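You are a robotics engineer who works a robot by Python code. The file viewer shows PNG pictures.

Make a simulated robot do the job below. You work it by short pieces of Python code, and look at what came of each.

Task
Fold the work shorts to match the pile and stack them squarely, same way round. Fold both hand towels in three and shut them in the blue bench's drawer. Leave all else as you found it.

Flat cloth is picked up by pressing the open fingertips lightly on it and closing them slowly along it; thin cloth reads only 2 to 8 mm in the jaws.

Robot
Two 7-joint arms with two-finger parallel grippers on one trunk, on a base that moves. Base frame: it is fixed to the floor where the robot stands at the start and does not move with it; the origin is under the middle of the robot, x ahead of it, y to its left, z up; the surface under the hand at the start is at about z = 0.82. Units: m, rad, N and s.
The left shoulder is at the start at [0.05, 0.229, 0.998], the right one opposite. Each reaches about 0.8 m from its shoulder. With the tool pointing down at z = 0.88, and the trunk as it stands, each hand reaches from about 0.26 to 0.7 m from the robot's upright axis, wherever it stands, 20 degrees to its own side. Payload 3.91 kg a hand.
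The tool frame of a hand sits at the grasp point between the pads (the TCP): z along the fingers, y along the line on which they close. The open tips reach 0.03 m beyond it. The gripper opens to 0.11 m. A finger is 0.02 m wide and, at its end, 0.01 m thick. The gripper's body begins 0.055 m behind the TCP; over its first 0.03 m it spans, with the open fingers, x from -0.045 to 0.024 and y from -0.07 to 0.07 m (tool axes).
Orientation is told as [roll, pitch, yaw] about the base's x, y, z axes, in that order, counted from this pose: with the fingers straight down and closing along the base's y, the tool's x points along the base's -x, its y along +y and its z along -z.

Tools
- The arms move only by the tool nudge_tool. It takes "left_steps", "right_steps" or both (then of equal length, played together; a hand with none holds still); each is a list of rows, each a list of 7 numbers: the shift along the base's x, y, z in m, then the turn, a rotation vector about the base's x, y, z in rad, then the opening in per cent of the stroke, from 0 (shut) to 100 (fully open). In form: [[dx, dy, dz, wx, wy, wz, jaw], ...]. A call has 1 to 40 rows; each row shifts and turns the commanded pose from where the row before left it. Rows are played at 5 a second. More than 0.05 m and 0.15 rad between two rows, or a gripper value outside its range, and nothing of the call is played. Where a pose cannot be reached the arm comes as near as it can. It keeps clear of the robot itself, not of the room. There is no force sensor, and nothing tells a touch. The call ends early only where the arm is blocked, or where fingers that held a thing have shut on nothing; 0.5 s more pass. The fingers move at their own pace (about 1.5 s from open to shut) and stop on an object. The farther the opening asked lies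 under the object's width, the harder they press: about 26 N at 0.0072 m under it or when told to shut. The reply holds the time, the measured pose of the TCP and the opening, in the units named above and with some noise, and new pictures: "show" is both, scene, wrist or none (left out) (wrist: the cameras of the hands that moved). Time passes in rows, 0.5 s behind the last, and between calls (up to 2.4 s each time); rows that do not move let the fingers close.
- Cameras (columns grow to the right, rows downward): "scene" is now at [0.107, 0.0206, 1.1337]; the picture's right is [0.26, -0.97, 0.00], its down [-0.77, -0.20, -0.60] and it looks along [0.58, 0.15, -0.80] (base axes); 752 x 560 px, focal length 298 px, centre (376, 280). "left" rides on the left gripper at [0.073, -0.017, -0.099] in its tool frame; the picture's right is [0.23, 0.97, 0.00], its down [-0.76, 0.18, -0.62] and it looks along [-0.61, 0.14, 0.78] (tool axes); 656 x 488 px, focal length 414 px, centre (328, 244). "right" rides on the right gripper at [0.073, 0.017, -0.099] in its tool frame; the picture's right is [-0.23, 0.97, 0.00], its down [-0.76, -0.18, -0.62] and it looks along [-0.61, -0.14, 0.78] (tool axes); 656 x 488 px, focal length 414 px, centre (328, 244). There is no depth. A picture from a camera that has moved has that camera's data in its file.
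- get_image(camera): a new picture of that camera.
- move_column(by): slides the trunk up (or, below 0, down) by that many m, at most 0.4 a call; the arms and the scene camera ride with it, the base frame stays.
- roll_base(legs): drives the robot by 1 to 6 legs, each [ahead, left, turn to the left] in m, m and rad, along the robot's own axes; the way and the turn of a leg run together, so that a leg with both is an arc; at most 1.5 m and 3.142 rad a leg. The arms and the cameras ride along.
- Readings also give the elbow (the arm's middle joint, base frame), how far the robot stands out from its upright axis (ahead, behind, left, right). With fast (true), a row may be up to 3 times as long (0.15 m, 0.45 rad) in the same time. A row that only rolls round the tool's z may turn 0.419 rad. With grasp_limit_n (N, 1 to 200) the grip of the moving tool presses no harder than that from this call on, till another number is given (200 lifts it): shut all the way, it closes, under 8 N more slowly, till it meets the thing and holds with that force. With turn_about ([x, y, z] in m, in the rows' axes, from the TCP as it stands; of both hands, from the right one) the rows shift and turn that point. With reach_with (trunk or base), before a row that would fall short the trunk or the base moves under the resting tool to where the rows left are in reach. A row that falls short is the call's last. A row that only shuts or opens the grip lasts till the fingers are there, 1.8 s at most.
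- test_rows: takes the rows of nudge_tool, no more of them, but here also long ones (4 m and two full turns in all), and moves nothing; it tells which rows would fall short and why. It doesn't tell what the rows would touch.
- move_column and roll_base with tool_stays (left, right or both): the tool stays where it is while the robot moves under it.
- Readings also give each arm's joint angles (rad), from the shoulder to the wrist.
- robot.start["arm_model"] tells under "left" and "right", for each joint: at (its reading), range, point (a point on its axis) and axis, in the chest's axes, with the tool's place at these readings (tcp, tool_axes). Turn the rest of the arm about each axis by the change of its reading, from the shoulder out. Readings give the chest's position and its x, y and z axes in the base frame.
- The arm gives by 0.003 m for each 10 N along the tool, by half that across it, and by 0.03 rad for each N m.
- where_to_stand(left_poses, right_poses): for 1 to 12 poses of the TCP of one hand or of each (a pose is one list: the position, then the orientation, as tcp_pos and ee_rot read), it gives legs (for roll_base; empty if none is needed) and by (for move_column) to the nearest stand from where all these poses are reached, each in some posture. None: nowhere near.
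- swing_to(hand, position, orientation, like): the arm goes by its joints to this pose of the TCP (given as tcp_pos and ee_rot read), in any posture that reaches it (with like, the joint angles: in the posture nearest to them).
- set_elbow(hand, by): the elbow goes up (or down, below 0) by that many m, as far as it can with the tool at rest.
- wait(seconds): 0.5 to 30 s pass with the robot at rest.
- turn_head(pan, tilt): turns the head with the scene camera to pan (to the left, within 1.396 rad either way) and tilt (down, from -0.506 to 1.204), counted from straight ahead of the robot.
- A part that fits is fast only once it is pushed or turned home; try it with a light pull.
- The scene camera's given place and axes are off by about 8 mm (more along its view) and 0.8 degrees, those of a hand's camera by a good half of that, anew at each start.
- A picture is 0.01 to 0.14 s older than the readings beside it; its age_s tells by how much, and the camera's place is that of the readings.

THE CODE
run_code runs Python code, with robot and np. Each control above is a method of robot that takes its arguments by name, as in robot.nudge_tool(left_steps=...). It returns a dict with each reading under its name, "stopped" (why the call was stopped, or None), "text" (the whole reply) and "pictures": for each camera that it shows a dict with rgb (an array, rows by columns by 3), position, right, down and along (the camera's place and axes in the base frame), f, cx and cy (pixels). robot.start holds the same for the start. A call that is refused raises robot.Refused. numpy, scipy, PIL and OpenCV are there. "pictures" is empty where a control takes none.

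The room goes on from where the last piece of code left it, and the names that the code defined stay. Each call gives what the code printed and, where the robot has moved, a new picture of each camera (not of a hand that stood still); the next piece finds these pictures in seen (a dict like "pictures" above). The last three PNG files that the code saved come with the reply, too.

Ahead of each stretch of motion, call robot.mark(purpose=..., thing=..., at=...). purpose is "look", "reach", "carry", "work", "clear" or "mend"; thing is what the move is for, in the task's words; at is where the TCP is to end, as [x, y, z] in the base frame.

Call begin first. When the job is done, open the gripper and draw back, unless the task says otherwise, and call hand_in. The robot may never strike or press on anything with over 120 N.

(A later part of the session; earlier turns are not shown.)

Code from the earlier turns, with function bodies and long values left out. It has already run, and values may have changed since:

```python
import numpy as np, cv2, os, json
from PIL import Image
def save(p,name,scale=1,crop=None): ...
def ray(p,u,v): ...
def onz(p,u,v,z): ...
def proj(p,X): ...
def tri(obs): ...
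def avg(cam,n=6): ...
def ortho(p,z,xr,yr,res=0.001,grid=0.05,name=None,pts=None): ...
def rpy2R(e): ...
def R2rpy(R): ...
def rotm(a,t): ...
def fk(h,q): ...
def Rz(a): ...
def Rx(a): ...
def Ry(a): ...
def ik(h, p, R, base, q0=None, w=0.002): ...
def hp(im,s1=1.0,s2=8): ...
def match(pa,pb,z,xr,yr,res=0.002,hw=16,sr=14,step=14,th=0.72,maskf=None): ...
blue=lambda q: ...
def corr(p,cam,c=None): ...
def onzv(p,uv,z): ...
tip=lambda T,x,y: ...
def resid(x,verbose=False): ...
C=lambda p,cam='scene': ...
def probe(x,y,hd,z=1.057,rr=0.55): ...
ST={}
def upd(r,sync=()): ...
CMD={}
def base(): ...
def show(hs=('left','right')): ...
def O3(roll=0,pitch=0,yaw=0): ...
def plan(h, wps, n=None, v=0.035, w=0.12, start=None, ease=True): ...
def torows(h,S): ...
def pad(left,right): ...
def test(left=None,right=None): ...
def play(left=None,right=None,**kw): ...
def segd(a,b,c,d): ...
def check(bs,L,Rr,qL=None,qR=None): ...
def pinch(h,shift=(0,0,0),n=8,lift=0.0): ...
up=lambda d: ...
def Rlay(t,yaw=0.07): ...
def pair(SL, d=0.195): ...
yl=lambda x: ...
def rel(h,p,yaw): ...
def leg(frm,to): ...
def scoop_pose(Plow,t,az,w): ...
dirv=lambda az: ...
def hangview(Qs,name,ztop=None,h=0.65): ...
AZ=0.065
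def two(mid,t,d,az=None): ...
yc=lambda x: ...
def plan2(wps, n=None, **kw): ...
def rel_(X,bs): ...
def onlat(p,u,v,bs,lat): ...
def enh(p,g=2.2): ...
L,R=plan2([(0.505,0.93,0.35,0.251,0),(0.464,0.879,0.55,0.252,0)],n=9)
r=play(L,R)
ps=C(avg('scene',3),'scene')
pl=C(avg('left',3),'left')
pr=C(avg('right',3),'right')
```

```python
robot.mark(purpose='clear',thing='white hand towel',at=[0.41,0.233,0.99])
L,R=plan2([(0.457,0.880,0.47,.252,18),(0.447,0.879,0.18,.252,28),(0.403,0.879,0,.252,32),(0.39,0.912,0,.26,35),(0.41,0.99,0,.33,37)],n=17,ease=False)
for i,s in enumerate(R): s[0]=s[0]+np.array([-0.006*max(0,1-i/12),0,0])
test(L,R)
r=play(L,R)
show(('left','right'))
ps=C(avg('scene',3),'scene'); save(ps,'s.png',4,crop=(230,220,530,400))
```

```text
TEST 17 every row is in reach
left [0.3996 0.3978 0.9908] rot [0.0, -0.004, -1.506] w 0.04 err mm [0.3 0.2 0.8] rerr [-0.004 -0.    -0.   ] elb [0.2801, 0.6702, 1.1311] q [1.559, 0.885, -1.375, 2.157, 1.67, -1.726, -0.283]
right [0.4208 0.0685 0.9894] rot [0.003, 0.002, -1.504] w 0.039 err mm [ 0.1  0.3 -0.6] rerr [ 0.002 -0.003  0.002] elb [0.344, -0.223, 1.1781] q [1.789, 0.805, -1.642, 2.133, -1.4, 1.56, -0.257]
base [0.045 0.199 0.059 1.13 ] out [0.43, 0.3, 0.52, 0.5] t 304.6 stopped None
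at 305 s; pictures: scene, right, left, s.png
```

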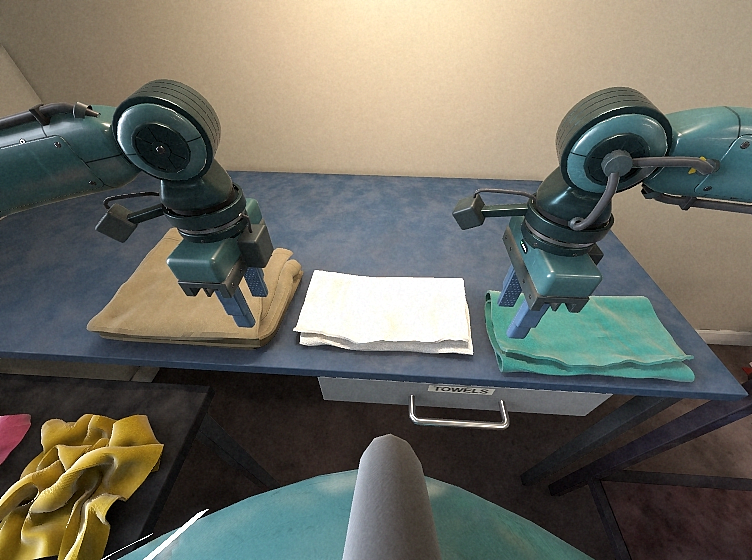

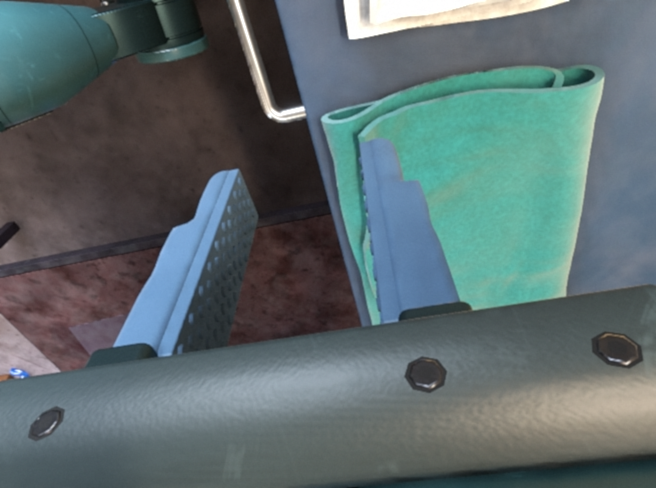

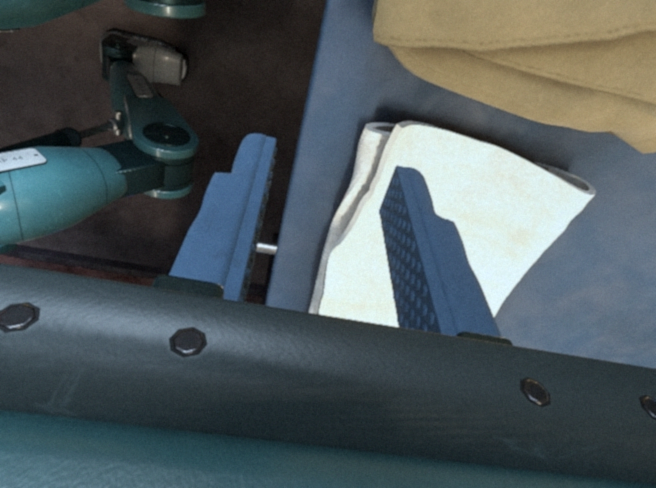

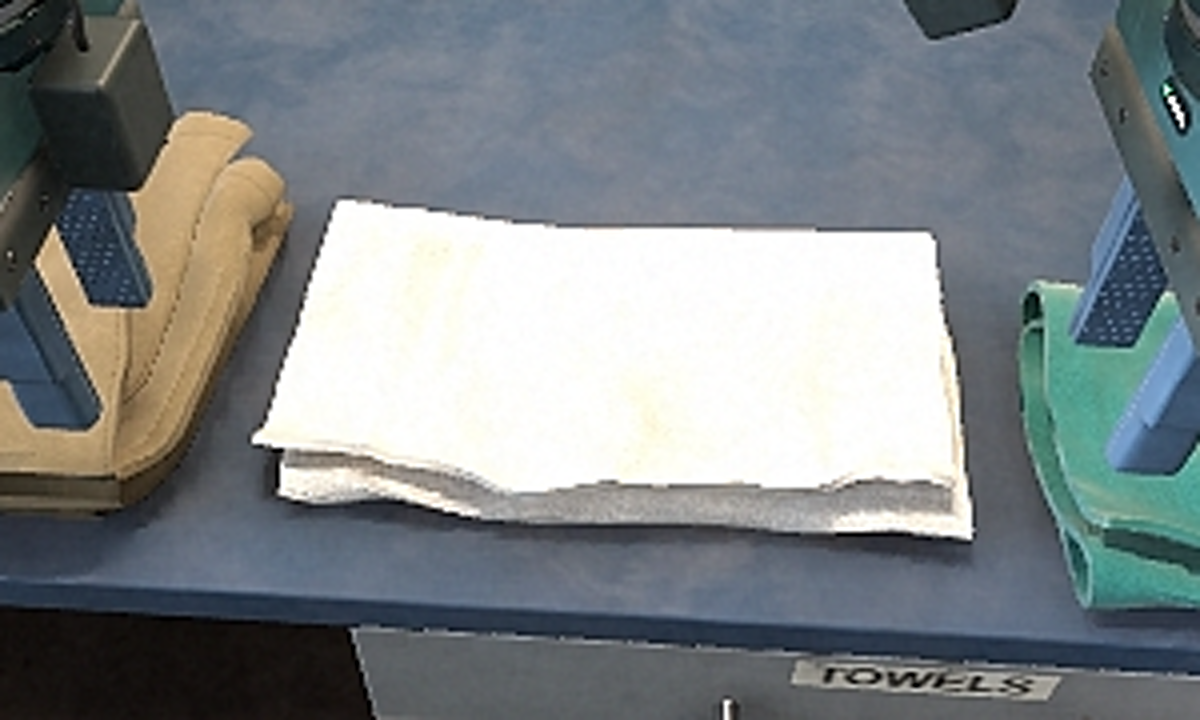

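```python
pl=C(avg('left',4),'left'); pr=C(avg('right',4),'right'); ps=C(avg('scene',4),'scene')
PS0,PL0,PR0=ps,pl,pr
hb=np.array([[0.369,0.167,0.736],[0.378,0.009,0.738],[0.3735,0.088,0.737]])
def mark_im(p,P,scale,crop):
    im=np.asarray(p['rgb'])[crop[1]:crop[3],crop[0]:crop[2]]
    im=cv2.resize(im,None,fx=scale,fy=scale,interpolation=cv2.INTER_CUBIC).copy()
    for u,v in proj(p,np.array(P)):
        cv2.circle(im,(int(round((u-crop[0]+0.5)*scale-0.5)),int(round((v-crop[1]+0.5)*scale-0.5))),4,(255,0,0),1)
    return im
print(proj(ps,hb).round(1),proj(pr,hb).round(1),proj(pl,hb).round(1))
Image.fromarray(mark_im(ps,hb,4,(300,350,630,450))).save('a.png')
Image.fromarray(mark_im(pr,hb,4,(190,0,400,160))).save('b.png')
ortho(ps,0.84,(0.35,0.70),(-0.32,0.46),0.0007,0.05,'o.png')
```

```text
[[412.6 417.8]
 [507.1 424.4]
 [459.4 421. ]] [[ 208.8 -125.7]
 [ 280.   116.5]
 [ 249.9   14.2]] [[237.5 243.8]
 [224.  335.7]
 [230.1 294.2]]
at 305 s; pictures: a.png, b.png, o.png
```

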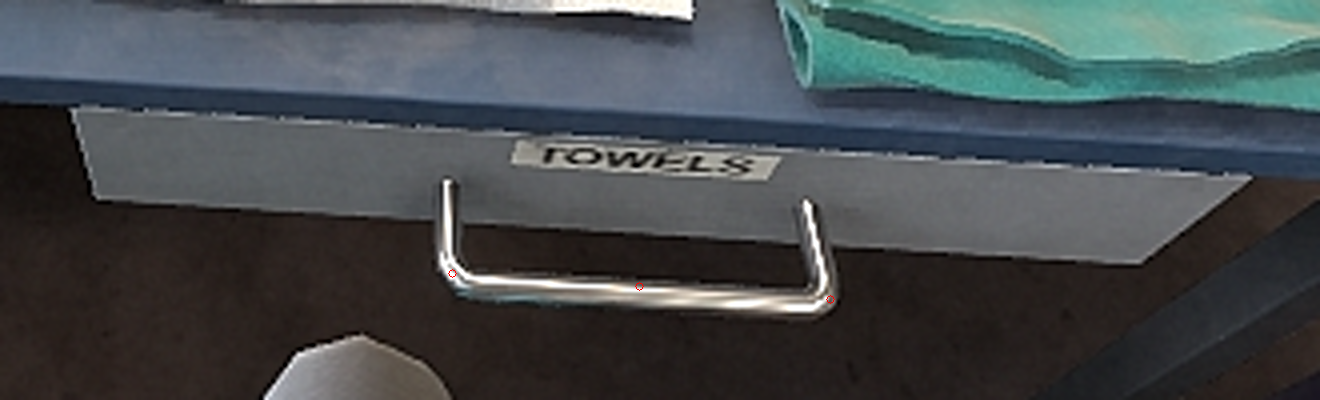

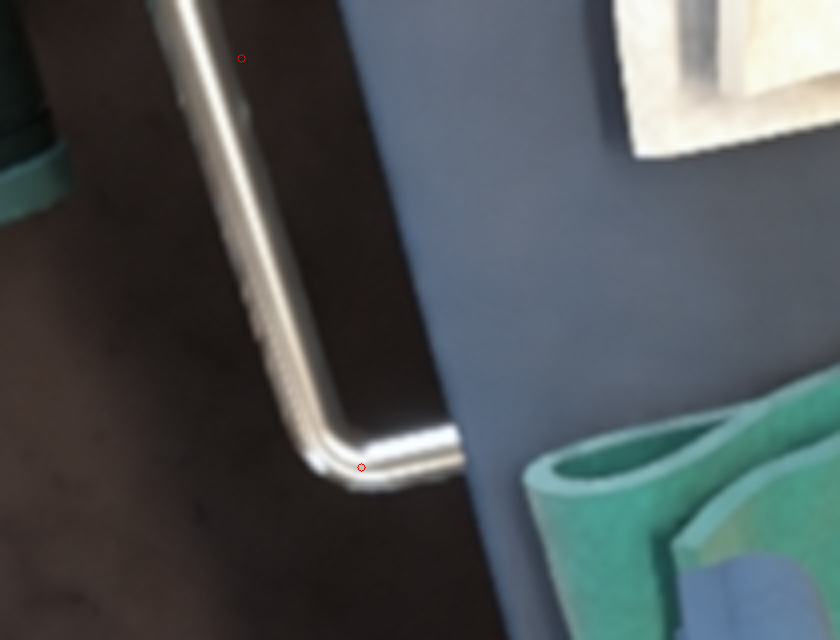

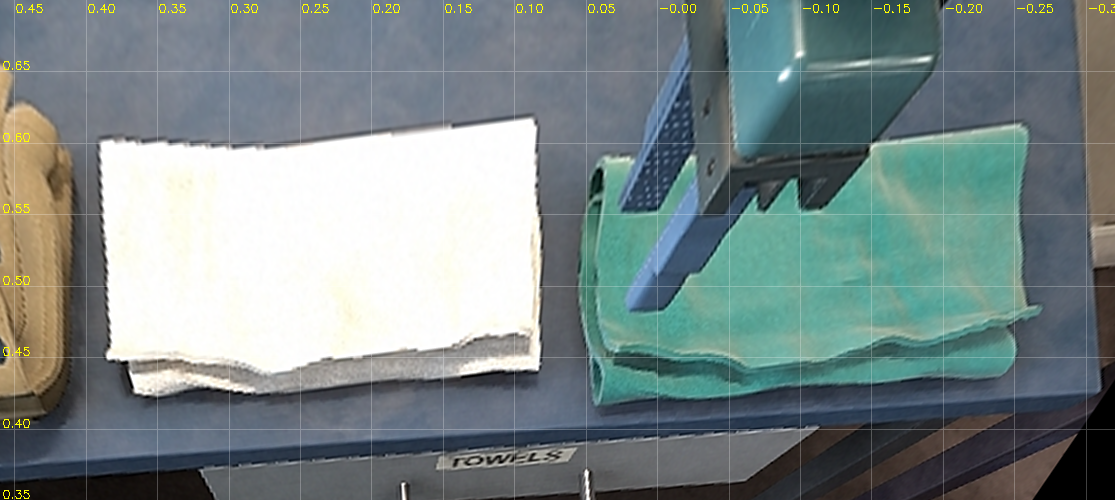

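```python
def rayd(p,u,v):
    d=np.array(p['along'])+np.array(p['right'])*(u-p['cx'])/p['f']+np.array(p['down'])*(v-p['cy'])/p['f']
    return d/np.linalg.norm(d)
n=np.cross(rayd(pr,235.8,0),rayd(pr,265.5,100));o=np.array(pr['position'])
for u,v in [(300+480/4-.4,350+286/4-.4),(459.6,423.6),(300+790/4-.4,350+305/4-.4)]:
    d=rayd(ps,u,v);s=np.array(ps['position']);t=((o-s)@n)/(d@n);print((s+t*d).round(4))
# post feet
print(tri([(ps,300+822/4,350+305/4),(pr,190+335/4,470/4)]))
print(ST['left_joint angles'],ST['right_joint angles'],ST['chest position'],ST['chest axes'])
print(robot.start['arm_model']['right'])
```

```text
[0.3639 0.1553 0.7391]
[0.3674 0.0891 0.7421]
[0.3707 0.0284 0.7451]
(array([0.37334746, 0.01189125, 0.74167433]), [array([ 1., -0.]), array([-0.3, -1.8])])
[1.559, 0.885, -1.375, 2.157, 1.67, -1.726, -0.283] [1.789, 0.805, -1.642, 2.133, -1.4, 1.56, -0.257] [0.0448, 0.1991, 1.13] [[0.9984, 0.0573, 0.0], [-0.0573, 0.9984, 0.0], [0.0, 0.0001, 1.0]]
{'at': [1.98165, 0.5414, -1.64201, 1.5776, -1.21039, 1.71217, -2.09038], 'range': [[-1.15192, 2.96706], [-0.40143, 2.56563], [-2.56563, 2.56563], [0.03491, 2.51327], [-2.86234, 2.86234], [-2.00713, 2.00713], [-3.00197, 3.00197]], 'point': [[0.05, -0.1646, 0.0], [0.05, -0.229, 0.0], [0.1231, -0.2769, 0.0318], [0.3036, -0.3716, 0.1089], [0.3668, -0.2994, 0.129], [0.4676, -0.1243, 0.1571], [0.4672, -0.1243, 0.1021]], 'axis': [[0.0, -1.0, 0.0], [0.3994, 0.0, -0.9168], [0.7857, -0.5153, 0.3423], [-0.3648, 0.061, 0.9291], [0.4942, 0.8583, 0.1378], [-0.867, 0.4982, 0.0065], [-0.0072, 0.0004, -1.0]], 'slides': [False, False, False, False, False, False, False], 'tcp': [0.4662, -0.1243, -0.0329], 'tool_axes': [[-1.0, 0.0019, 0.0072], [0.0019, 1.0, 0.0004], [-0.0072, 0.0004, -1.0]]}
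at 305 s; pictures: none, as the robot has not moved
```

```python
BS=(-0.15,0.187,0.062,1.13)
qL=ST['left_joint angles'];qR=ST['right_joint angles']
BAR=np.array([0.3685,0.078,0.742])
def hpose(d,t,off=0.008):
    R=Rlay(t,AZ);return (BAR-d*dirv(AZ)-off*R[:,2],R)
Lp=((0.205,0.386,0.99),CMD['left'][1])
for d,t in [(0,0.8),(0.1,0.6),(0.2,0.25),(0.27,0.05)]:
    print(d,t);_,qR=check(BS,Lp,hpose(d,t),qL,qR)
print(robot.where_to_stand(right_poses=[list(hpose(0,0.8)[0])+[0.8,0,-np.pi/2+AZ],list(hpose(0.27,0.05)[0])+[0.05,0,-np.pi/2+AZ]])['text'])
```

```text
0 0.8
  left err 0.0 q [ 1.56  0.88 -1.38  2.15  1.67 -1.73 -0.29] elb [0.08 0.66 1.13] S-W 0.325
  right err 0.004 q [ 1.61  0.32 -2.53  1.78 -2.82  0.97  0.74] elb [ 0.22 -0.11  1.12] S-W 0.416
  min dist 0.356
0.1 0.6
  left err 0.0 q [ 1.56  0.88 -1.38  2.15  1.67 -1.73 -0.29] elb [0.08 0.66 1.13] S-W 0.325
  right err 0.0 q [ 1.63  0.39 -2.53  2.07 -2.75  1.06  0.73] elb [ 0.21 -0.13  1.13] S-W 0.347
  min dist 0.356
0.2 0.25
  left err 0.0 q [ 1.56  0.88 -1.38  2.15  1.67 -1.73 -0.29] elb [0.08 0.66 1.13] S-W 0.325
  right err 0.0 q [ 1.68  0.4  -2.53  2.24 -2.44  0.95  0.62] elb [ 0.21 -0.13  1.15] S-W 0.302
  min dist 0.355
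0.27 0.05
  left err 0.0 q [ 1.56  0.88 -1.38  2.15  1.67 -1.73 -0.29] elb [0.08 0.66 1.13] S-W 0.325
  right err 0.0 q [ 1.65  0.4  -2.53  2.33 -2.31  0.92  0.6 ] elb [ 0.21 -0.13  1.14] S-W 0.277
  min dist 0.363
legs: [[-0.15, 0.0, 0.0]]
by: 0.0
at 305 s; pictures: scene
```

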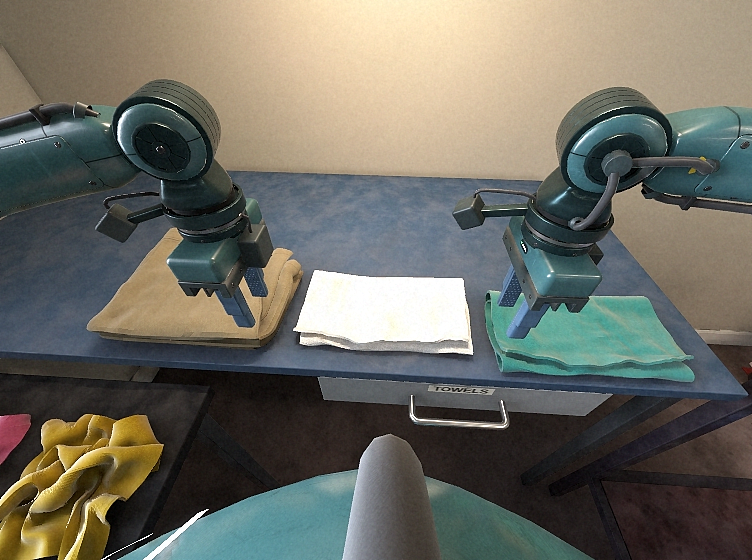

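```python
robot.mark(purpose='reach',thing="blue bench's drawer handle",at=[0.363,0.078,0.748])
r=robot.roll_base(legs=[leg(np.array(ST['robot x, y, heading']),(-0.15,0.187,0.062))]); upd(r,('left','right'))
show(('left','right'))
pg,Rg=hpose(0,0.8)
pre=pg-0.06*Rg[:,2]
R1=plan('right',[((0.265,0.068,0.88),Rlay(0.5,AZ),32),(pre,Rg,30)],n=10)
R2=plan('right',[(pg,Rg,30)],start=R1[-1],n=4)
R3=plan('right',[hpose(0.1,0.6),hpose(0.2,0.25),hpose(0.27,0.05)],start=R2[-1],n=16)
test(None,R1+R2+R3)
```

```text
left [0.2077 0.3864 0.9905] rot [0.0, -0.005, -1.503] w 0.04 err mm [0. 0. 0.] rerr [0. 0. 0.] elb [0.0869, 0.6581, 1.131] q [1.559, 0.885, -1.375, 2.155, 1.669, -1.726, -0.283]
right [0.2296 0.0575 0.9897] rot [0.0, 0.001, -1.503] w 0.039 err mm [0. 0. 0.] rerr [0. 0. 0.] elb [0.1541, -0.234, 1.178] q [1.789, 0.801, -1.641, 2.128, -1.396, 1.562, -0.258]
base [-0.147  0.187  0.06   1.13 ] out [0.43, 0.3, 0.52, 0.5] t 306.4 stopped None
TEST 30 every row is in reach
at 306 s; pictures: scene, right, left
```

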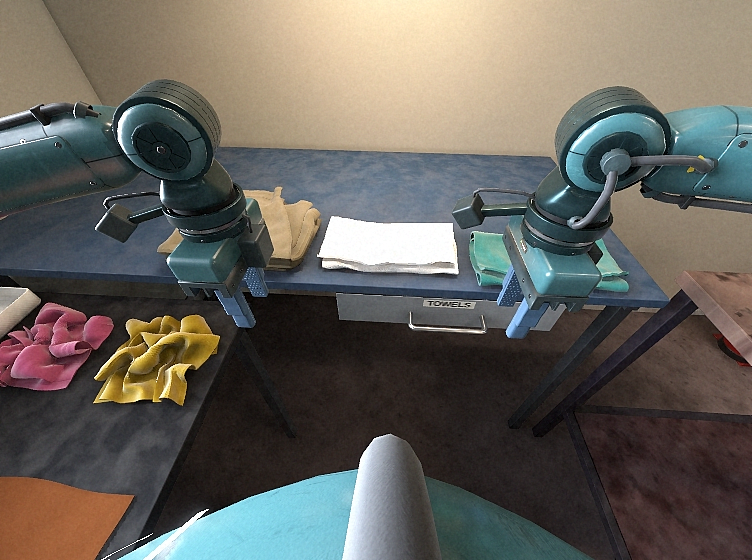

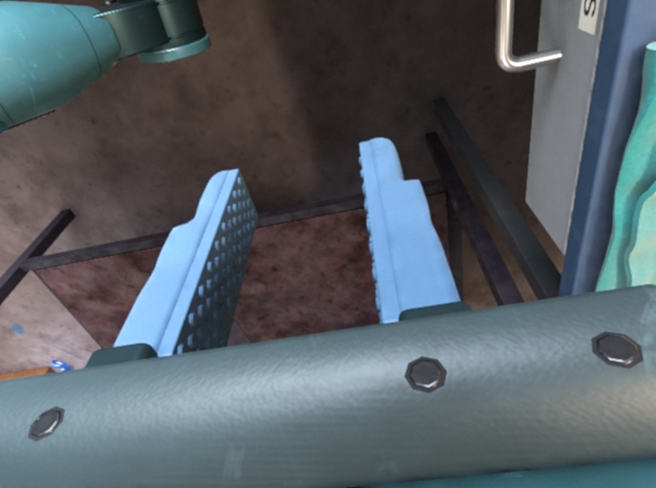

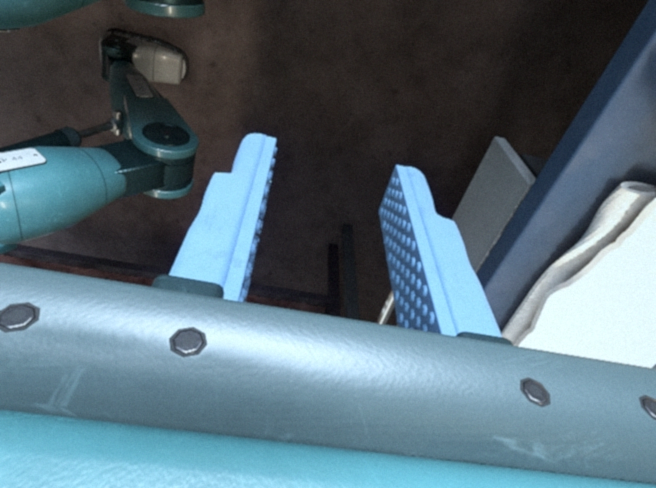

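```python
PR1=C(avg('right',3),'right')
r=play(None,R1)
show(('right',))
pr=C(avg('right',3),'right');PR2=pr
Image.fromarray(mark_im(pr,[BAR,BAR+[0.004,-0.06,0],BAR+[-0.004,0.06,0]],2,(0,0,656,488))).save('b.png')
Image.fromarray(mark_im(PR1,[BAR,BAR+[0.004,-0.06,0],BAR+[-0.004,0.06,0]],5,(460,0,620,120))).save('a.png')
```

```text
right [0.3191 0.0747 0.7889] rot [0.801, 0.002, -1.503] w 0.033 err mm [-0.7 -0.1 -0.5] rerr [ 0.002 -0.001  0.003] elb [0.2062, -0.1511, 1.1289] q [1.62, 0.473, -2.414, 2.035, -2.866, 1.154, 0.639]
base [-0.147  0.187  0.055  1.13 ] out [0.5, 0.3, 0.52, 0.43] t 309.1 stopped None
at 309 s; pictures: scene, right, b.png, a.png
```

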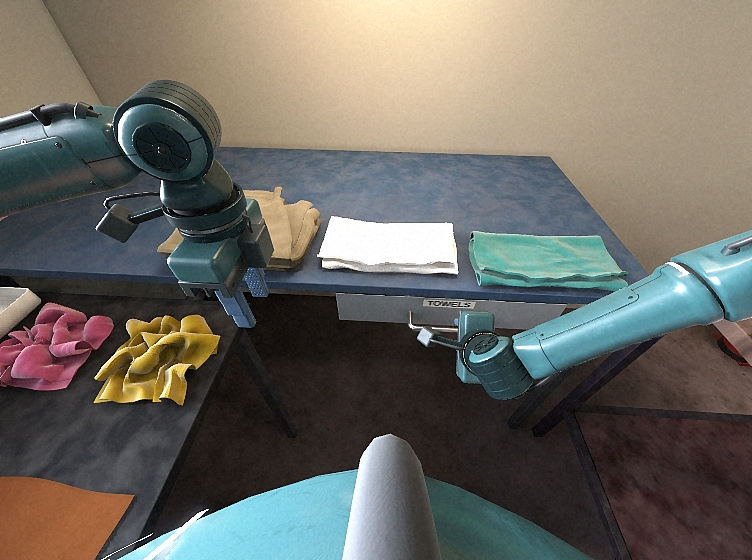

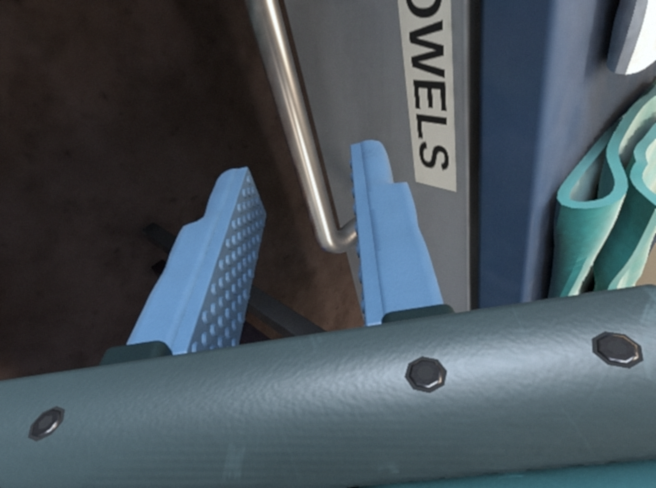

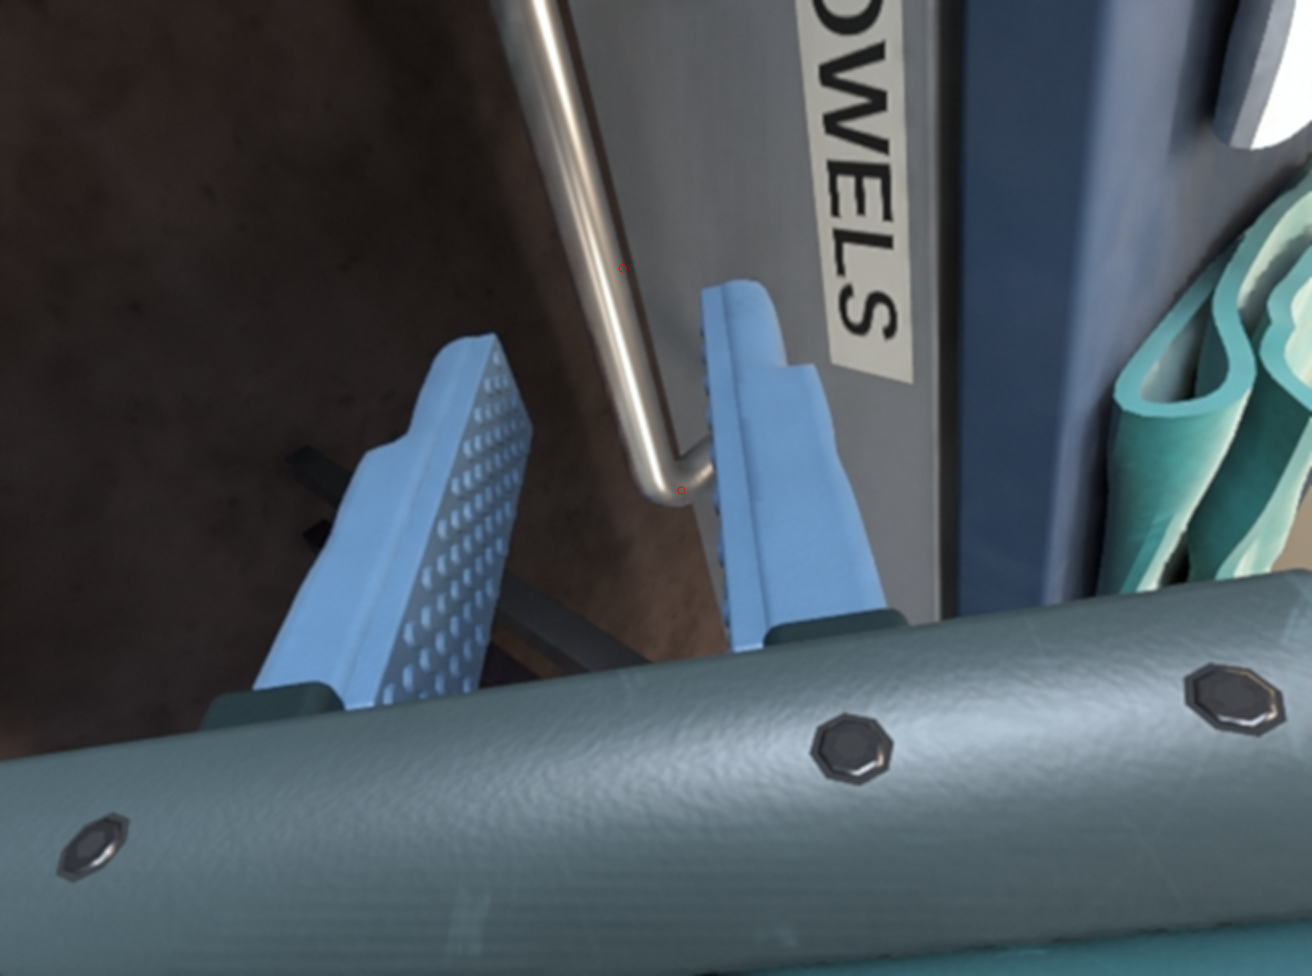

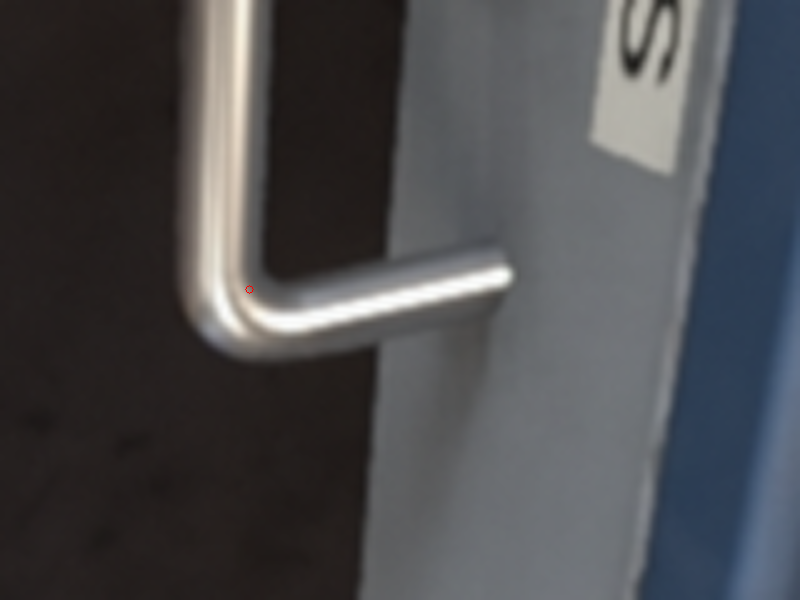

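```python
def plane(p,a,b):
    n=np.cross(ray(p,*a)[1],ray(p,*b)[1]);n/=np.linalg.norm(n);return n,n@np.array(p['position'])
pls=[plane(PR0,(235.8,0),(265.5,100)),plane(PR1,(460+228/5-.4,0),(460+221/5-.4,240/5)),plane(PR2,(532/2-.25,0),(650/2-.25,440/2))]
for y in (0.14,0.078,0.03):
    A=np.array([[n[0],n[2]] for n,d in pls]);b=np.array([d-n[1]*y for n,d in pls])
    s=np.linalg.lstsq(A,b,rcond=None)[0];print(y,s.round(4),(A@s-b).round(4))
print(tri([(PR1,460+495/5,278/5),(PS0,300+807/4,350+203/4)]))
print(tri([(PR1,460+672/5,175/5),(PR2,912/2,382/2)]),tri([(PR1,460+591/5,143/5),(PR2,832/2,364/2)]))
```

```text
0.14 [0.3629 0.7365] [ 0.001  -0.0024  0.0016]
0.078 [0.3663 0.7375] [ 0.0006 -0.0014  0.0009]
0.03 [0.3689 0.7383] [ 0.0002 -0.0006  0.0004]
(array([0.41698709, 0.01019135, 0.73372329]), [array([3.8, 0.2]), array([-0.1,  1.6])])
(array([0.41269276, 0.03737679, 0.78159079]), [array([ 1.6, -1.7]), array([-1. ,  2.5])]) (array([0.41220433, 0.03692479, 0.75993974]), [array([ 1.4, -1.6]), array([-0.9,  2.3])])
at 309 s; pictures: none, as the robot has not moved
```

```python
BAR=np.array([0.3663,0.078,0.7378])
def hpose(d,t,off=0.006):
    R=Rlay(t,AZ);return (BAR-d*dirv(AZ)-off*R[:,2],R)
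pg,Rg=hpose(0,0.8)
R2=plan('right',[(pg,Rg,28)],n=4)
R2+= [[pg,Rg,0]]
r=play(None,R2,grasp_limit_n=200)
show(('right',))
```

```text
right [0.3614 0.0782 0.741 ] rot [0.796, 0.004, -1.506] w 0.0117 err mm [-0.6  0.5 -1. ] rerr [ 0.004  0.004 -0.   ] elb [0.221, -0.0988, 1.123] q [1.607, 0.291, -2.566, 1.778, -2.866, 0.969, 0.812]
base [-0.147  0.187  0.055  1.129] out [0.54, 0.3, 0.52, 0.38] t 311.0 stopped None
at 311 s; pictures: scene, right
```

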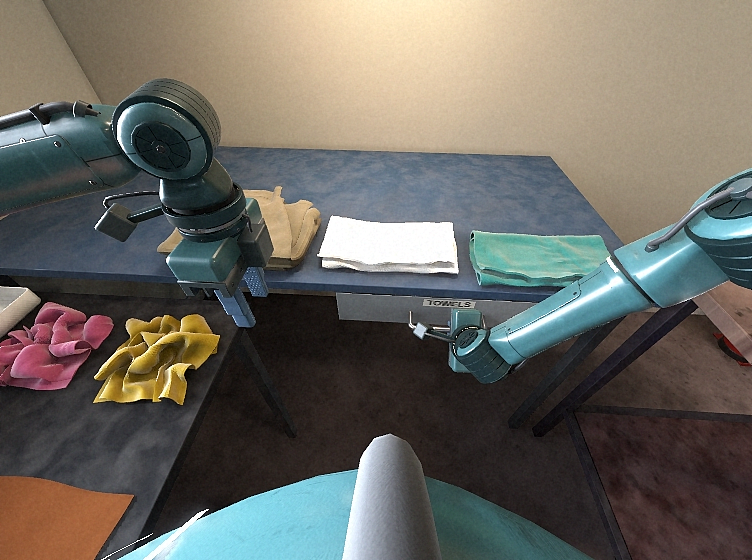

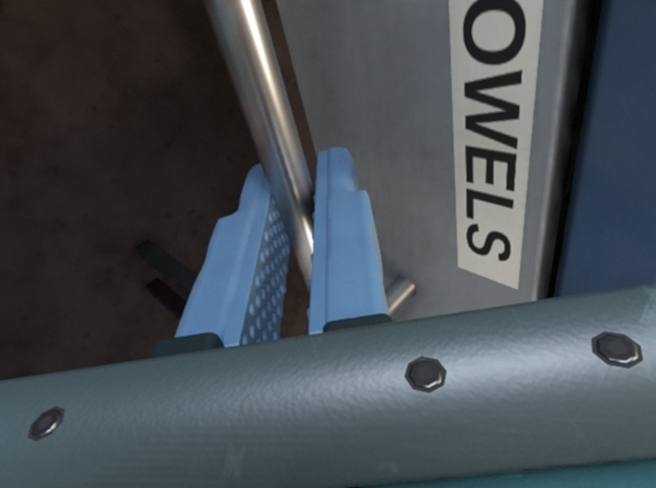

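```python
robot.mark(purpose='work',thing="blue bench's drawer, pull open",at=[0.10,0.061,0.744])
ds=[0.004,0.010,0.019,0.032,0.048,0.066,0.085,0.104,0.123,0.141,0.157,0.17]
tl=lambda d: float(np.interp(d,[0,0.04,0.1,0.2,0.27,0.32],[0.8,0.8,0.6,0.25,0.05,0.0]))
R3=[[*hpose(d,tl(d)),0] for d in ds]
r=play(None,R3)
show(('right',))
ps=C(avg('scene',3),'scene'); save(ps,'s.png',3,crop=(260,200,660,460))
```

```text
right [0.3504 0.0773 0.7411] rot [0.803, -0.002, -1.513] w 0.0117 err mm [155.8  10.5  -2.3] rerr [ 0.026 -0.447 -0.007] elb [0.22, -0.101, 1.1208] q [1.599, 0.298, -2.56, 1.819, -2.876, 1.021, 0.819]
base [-0.146  0.187  0.055  1.129] out [0.53, 0.3, 0.52, 0.38] t 312.0 stopped None
at 312 s; pictures: scene, right, s.png
```

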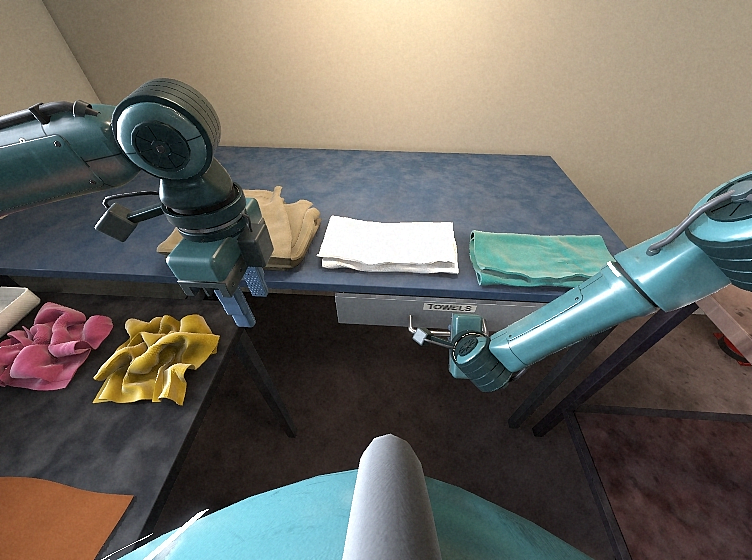

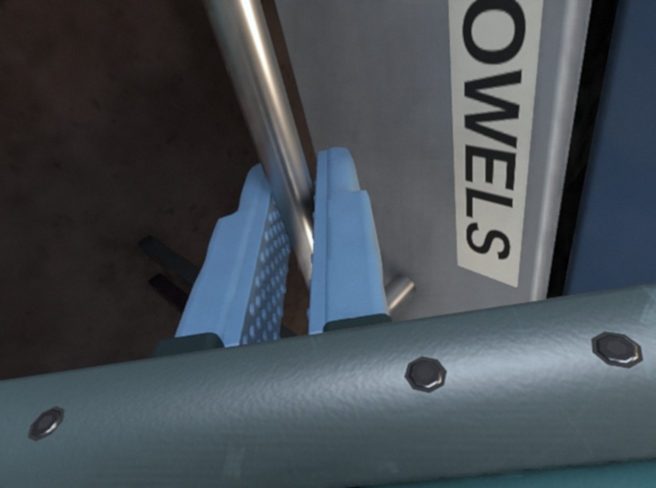

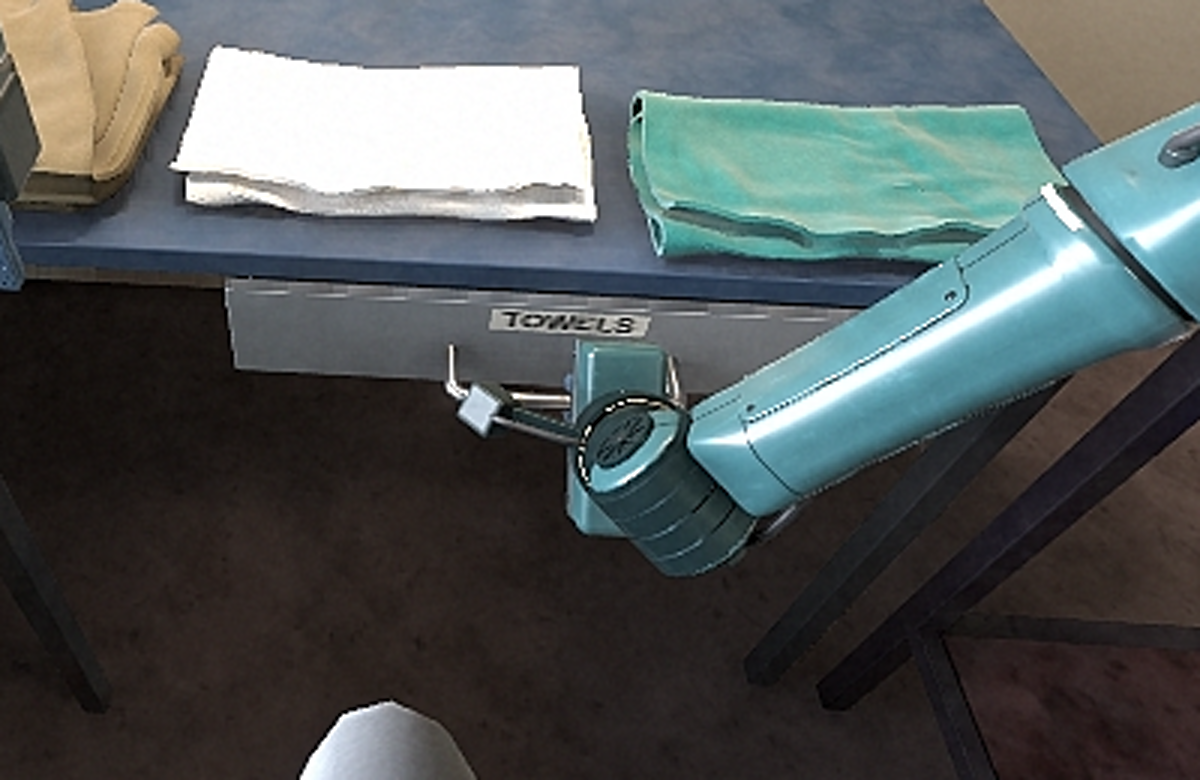

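```python
print(r['text'])
upd(r,('right',))
R3=plan('right',[(*hpose(0.05,0.7),0),(*hpose(0.1,0.55),0),(*hpose(0.17,0.35),0)],n=10)
test(None,R3)
```

```text
t: 312.0
left_tcp_pos: [0.2084, 0.386, 0.9901]
left_ee_rot: [-0.002, -0.003, -1.503]
left_width: 0.04
left_joint angles: [1.56, 0.885, -1.374, 2.155, 1.672, -1.728, -0.283]
left_elbow: [0.0869, 0.6581, 1.131]
right_tcp_pos: [0.3504, 0.0773, 0.7411]
right_ee_rot: [0.803, -0.002, -1.513]
right_width: 0.0117
right_joint angles: [1.599, 0.298, -2.56, 1.819, -2.876, 1.021, 0.819]
right_elbow: [0.22, -0.101, 1.1208]
right hand out of reach, approached as far as the arm can: row 4 (row 4: joint 3, 5 at its end (1 is at the shoulder); short by 0.014 m and 0.017 rad)
right joints allow a turn about the tool's z of: [2.269, -3.665]
trunk travel left (down, up): [-0.35, 0.153]
robot x, y, heading: [-0.1466, 0.1873, 0.055]
stands out: [0.53, 0.3, 0.52, 0.38]
chest position: [-0.1462, 0.1868, 1.129]
chest axes: [[0.9982, 0.0596, -0.0014], [-0.0596, 0.9982, 0.0002], [0.0015, -0.0001, 1.0]]
head pan, tilt: [0.051, 0.801]
TEST 10 every row is in reach
at 312 s; pictures: scene
```

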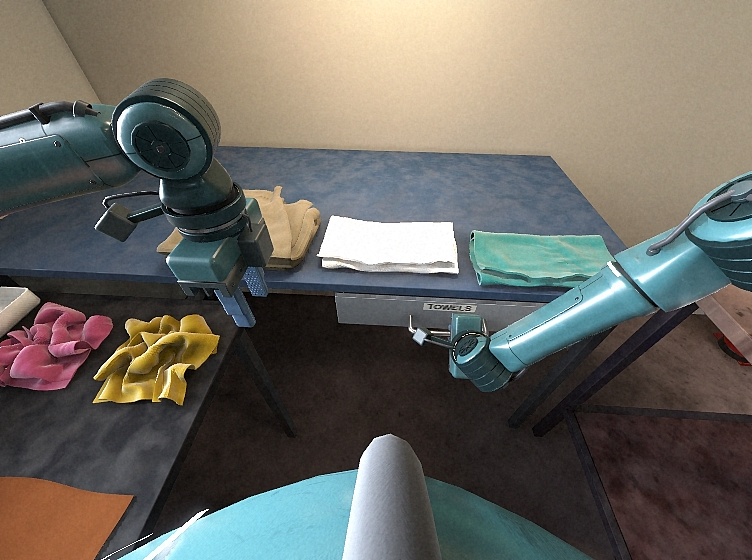

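```python
_play=play
def play(left=None,right=None,**kw):
    r=_play(left,right,**kw)
    if 'out of reach' in r['text']:
        print('SHORT:',[l for l in r['text'].split('\n') if 'out of reach' in l]);upd(r,[h for h,s in (('left',left),('right',right)) if s])
    return r
r=play(None,R3)
show(('right',))
ps=C(avg('scene',3),'scene'); save(ps,'s.png',3,crop=(260,200,660,480))
```

```text
right [0.196  0.0671 0.748 ] rot [0.359, -0.007, -1.508] w 0.0117 err mm [1.4 0.3 4.6] rerr [-0.006 -0.009 -0.002] elb [0.183, -0.1901, 1.0778] q [1.415, 0.618, -2.232, 2.199, -2.553, 1.189, 0.372]
base [-0.147  0.187  0.055  1.131] out [0.42, 0.3, 0.52, 0.47] t 314.4 stopped None
at 314 s; pictures: scene, right, s.png
```

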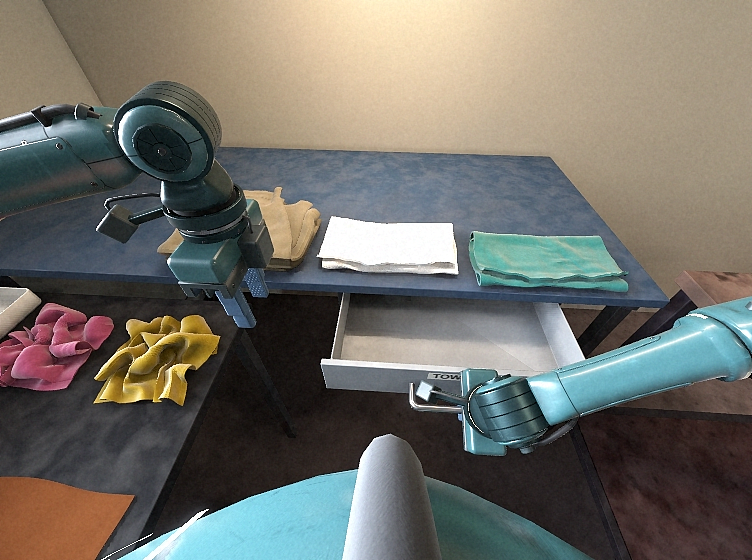

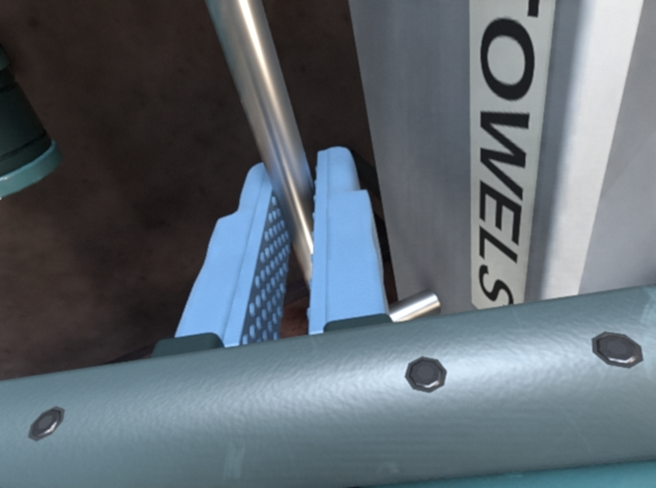

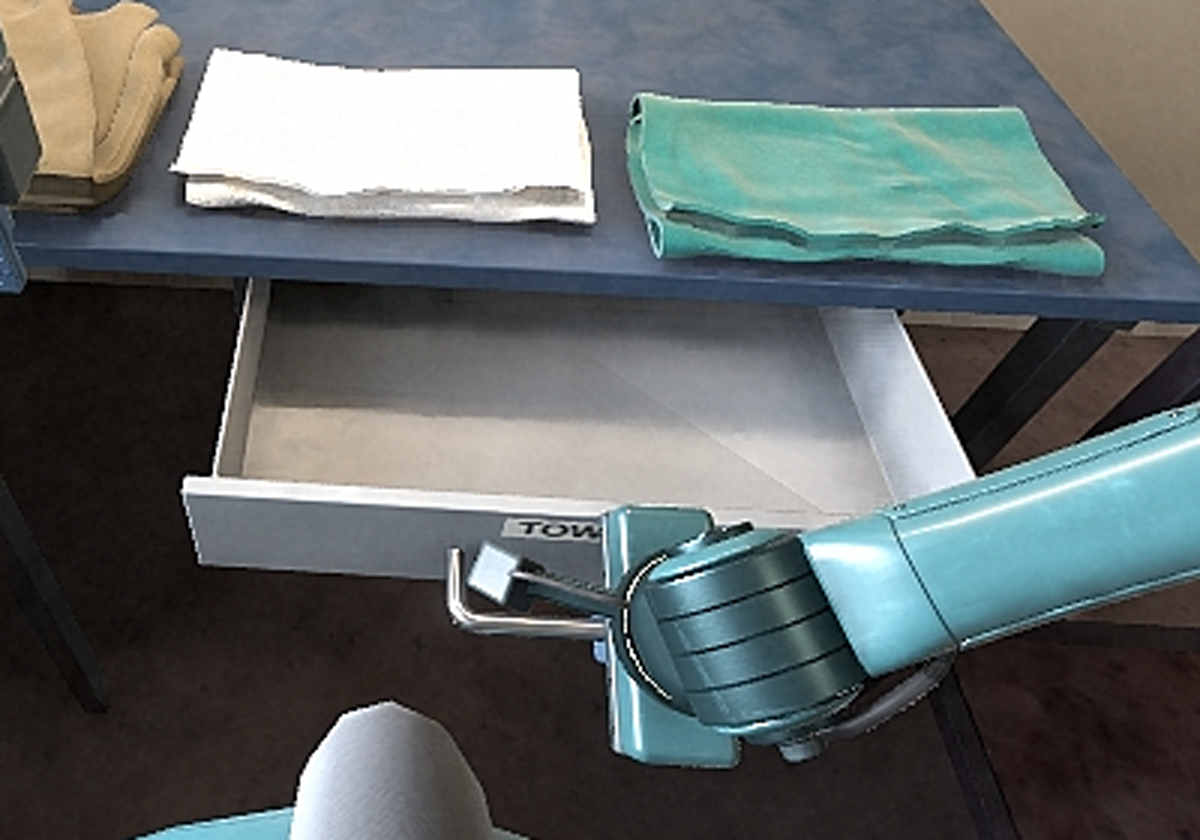

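```python
def hp2(d,t,dz=0.004):
    p,R=hpose(d,t);return (p+up(dz),R,0)
R3=plan('right',[hp2(0.21,0.25),hp2(0.265,0.15)],n=11)
test(None,R3)
r=play(None,R3)
show(('right',))
ps=C(avg('scene',3),'scene'); save(ps,'s.png',3,crop=(260,200,700,520))
```

```text
TEST 11 every row is in reach
right [0.1024 0.0603 0.7506] rot [0.159, -0.007, -1.506] w 0.0117 err mm [ 1.4 -0.4  2.9] rerr [-0.006 -0.009 -0.   ] elb [0.178, -0.192, 1.063] q [1.36, 0.625, -2.255, 2.374, -2.471, 1.26, 0.44]
base [-0.147  0.186  0.055  1.13 ] out [0.42, 0.3, 0.52, 0.47] t 317.0 stopped None
at 317 s; pictures: scene, right, s.png
```

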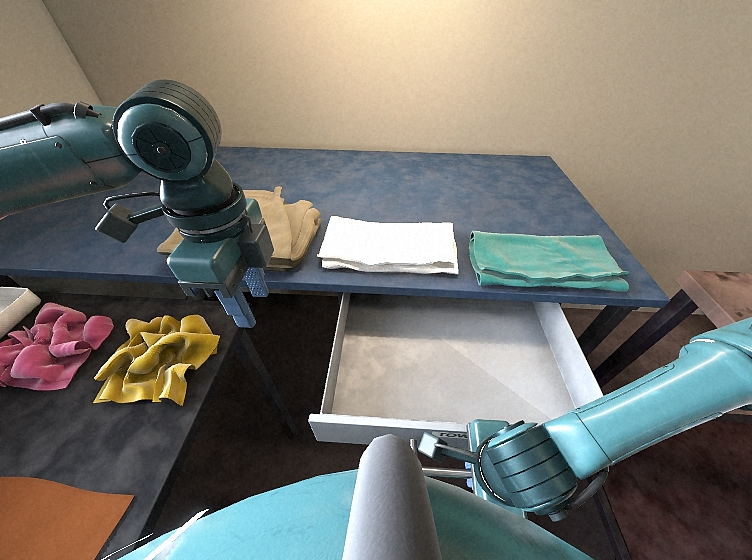

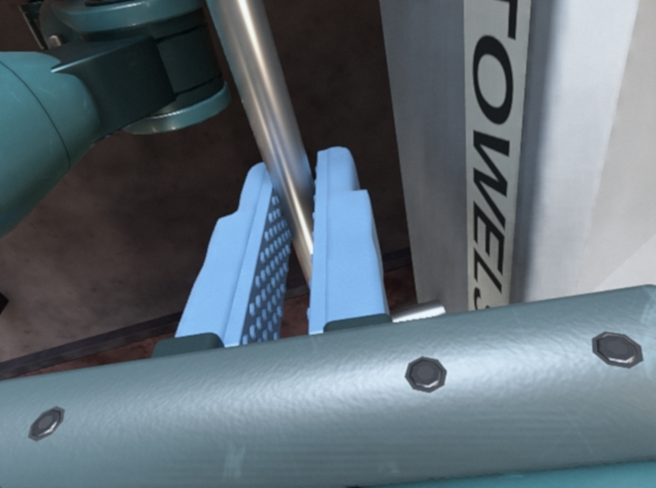

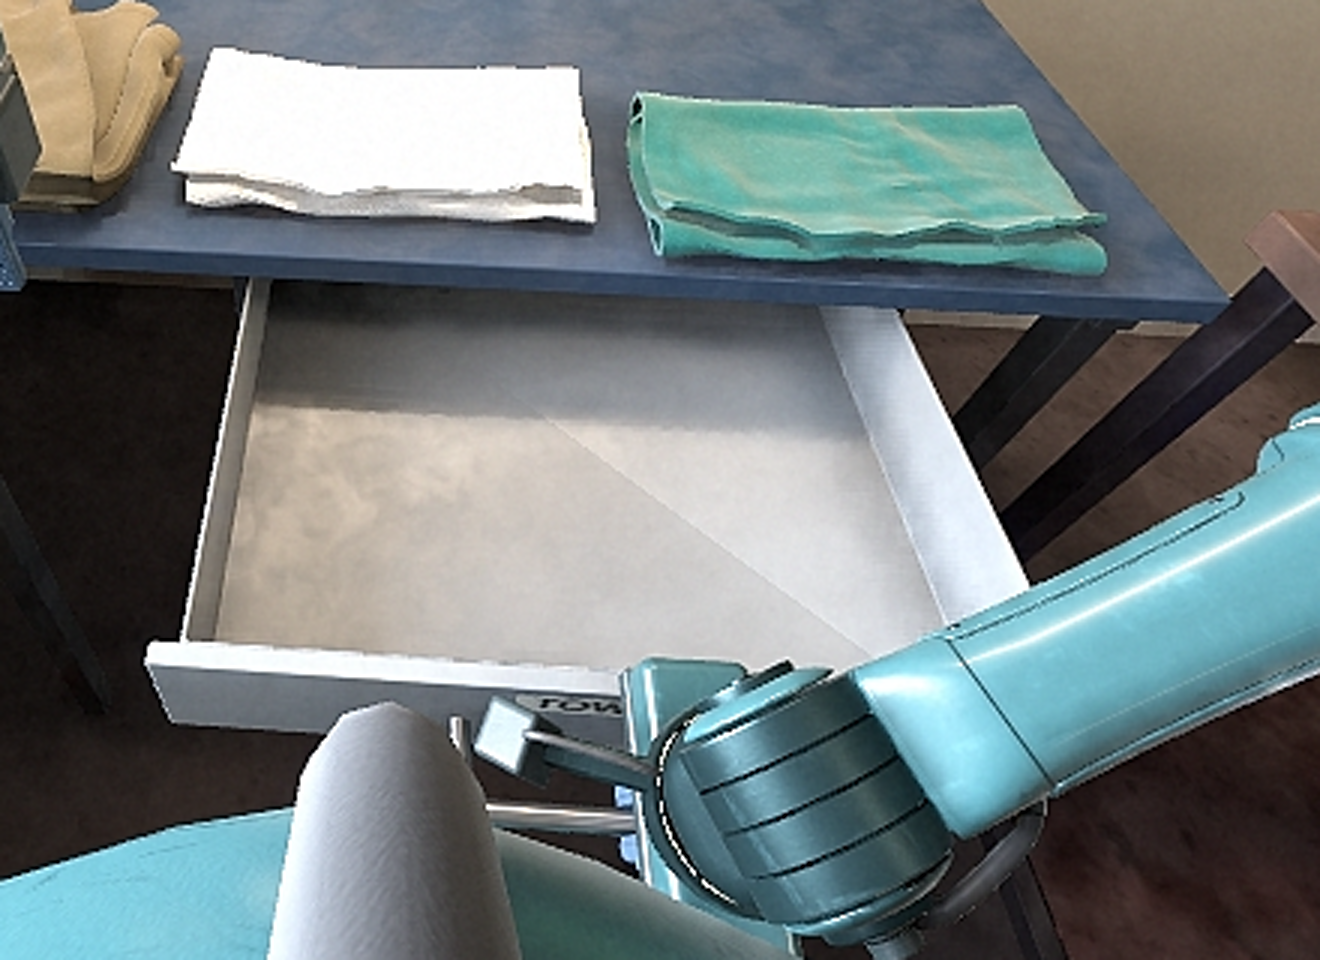

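```python
robot.mark(purpose='reach',thing='folded white hand towel, near edge',at=[0.46,0.132,0.90])
p,Rr,_=CMD['right']
R0=[[p+up(0.002),Rr,28]]
R1=plan('right',[(p-0.05*Rr[:,2],Rr,28),((0.13,0.062,0.865),Rlay(0.12,AZ),32),((0.30,0.10,0.915),Rlay(0.1,AZ),45),((0.463,0.130,0.902),Rlay(0.1,AZ),52)],start=R0[-1],n=17)
L1=[list(CMD['left'])]*6+plan('left',[((0.36,0.352,0.945),Rlay(0.07,AZ),46),((0.449,0.342,0.902),Rlay(0.1,AZ),52)],n=12)
test(L1,R0+R1)
r=play(L1,R0+R1,grasp_limit_n=16)
show(('left','right'))
pl=C(avg('left',3),'left'); pr=C(avg('right',3),'right'); ps=C(avg('scene',3),'scene')
save(pl,'l.png',2); save(pr,'r.png',2)
```

```text
Traceback (most recent call last):
  File "code110", line 5, in <module>
    R1=plan('right',[(p-0.05*Rr[:,2],Rr,28),((0.13,0.062,0.865),Rlay(0.12,AZ),32),((0.30,0.10,0.915),Rlay(0.1,AZ),45),((0.463,0.130,0.902),Rlay(0.1,AZ),52)],start=R0[-1],n=17)
                                                                ~~~~^^^^^^^^^
  File "code34", line 2, in Rlay
    def Rlay(t,yaw=0.07): return Rz(yaw)@Ry(-t)@O3(0,0,-np.pi/2)
                                                ~~^^^^^^^^^^^^^^
  File "code13", line 17, in O3
    def O3(roll=0,pitch=0,yaw=0): return rpy2R([roll,pitch,yaw])
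                                         ~~~~~^^^^^^^^^^^^^^^^^^
  File "code6", line 6, in rpy2R
    def rpy2R(e): return Rot.from_euler('xyz',e).as_matrix()@R0
                         ~~~~~~~~~~~~~~~~~~~~~~~~~~~~~~~~~~~^~~
ValueError: setting an array element with a sequence. The requested array has an inhomogeneous shape after 2 dimensions. The detected shape was (1, 3) + inhomogeneous part.
at 317 s; pictures: none, as the robot has not moved
```

```python
R0=np.diag([-1.,1.,-1.])
assert np.allclose(Rlay(0.15,AZ),CMD['right'][1],atol=1e-6)
p,Rr,_=CMD['right']
Sa=[[p+up(0.002),Rr,28]]
Sb=plan('right',[(p-0.05*Rr[:,2],Rr,28),((0.13,0.062,0.865),Rlay(0.12,AZ),32),((0.30,0.10,0.915),Rlay(0.1,AZ),45),((0.463,0.130,0.902),Rlay(0.1,AZ),52)],start=Sa[-1],n=17)
Sl=[list(CMD['left'])]*6+plan('left',[((0.36,0.352,0.945),Rlay(0.07,AZ),46),((0.449,0.342,0.902),Rlay(0.1,AZ),52)],n=12)
t=test(Sl,Sa+Sb)
if 'every row' in t['text']:
    r=play(None,Sa)
    r=play(Sl[1:],Sb,grasp_limit_n=16)
    show(('left','right'))
    pl=C(avg('left',3),'left'); pr=C(avg('right',3),'right'); ps=C(avg('scene',3),'scene')
    save(pl,'l.png',2); save(pr,'r.png',2)
```

```text
TEST 18 right hand would fall short: row 4, 5 (row 4: joint 4 at its end (1 is at the shoulder); short by 0.018 m and 0.0 rad; another posture of the arm reaches the last pose; with reach_with the robot looks for a place from which the rows are in reach)
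at 317 s; pictures: scene
```

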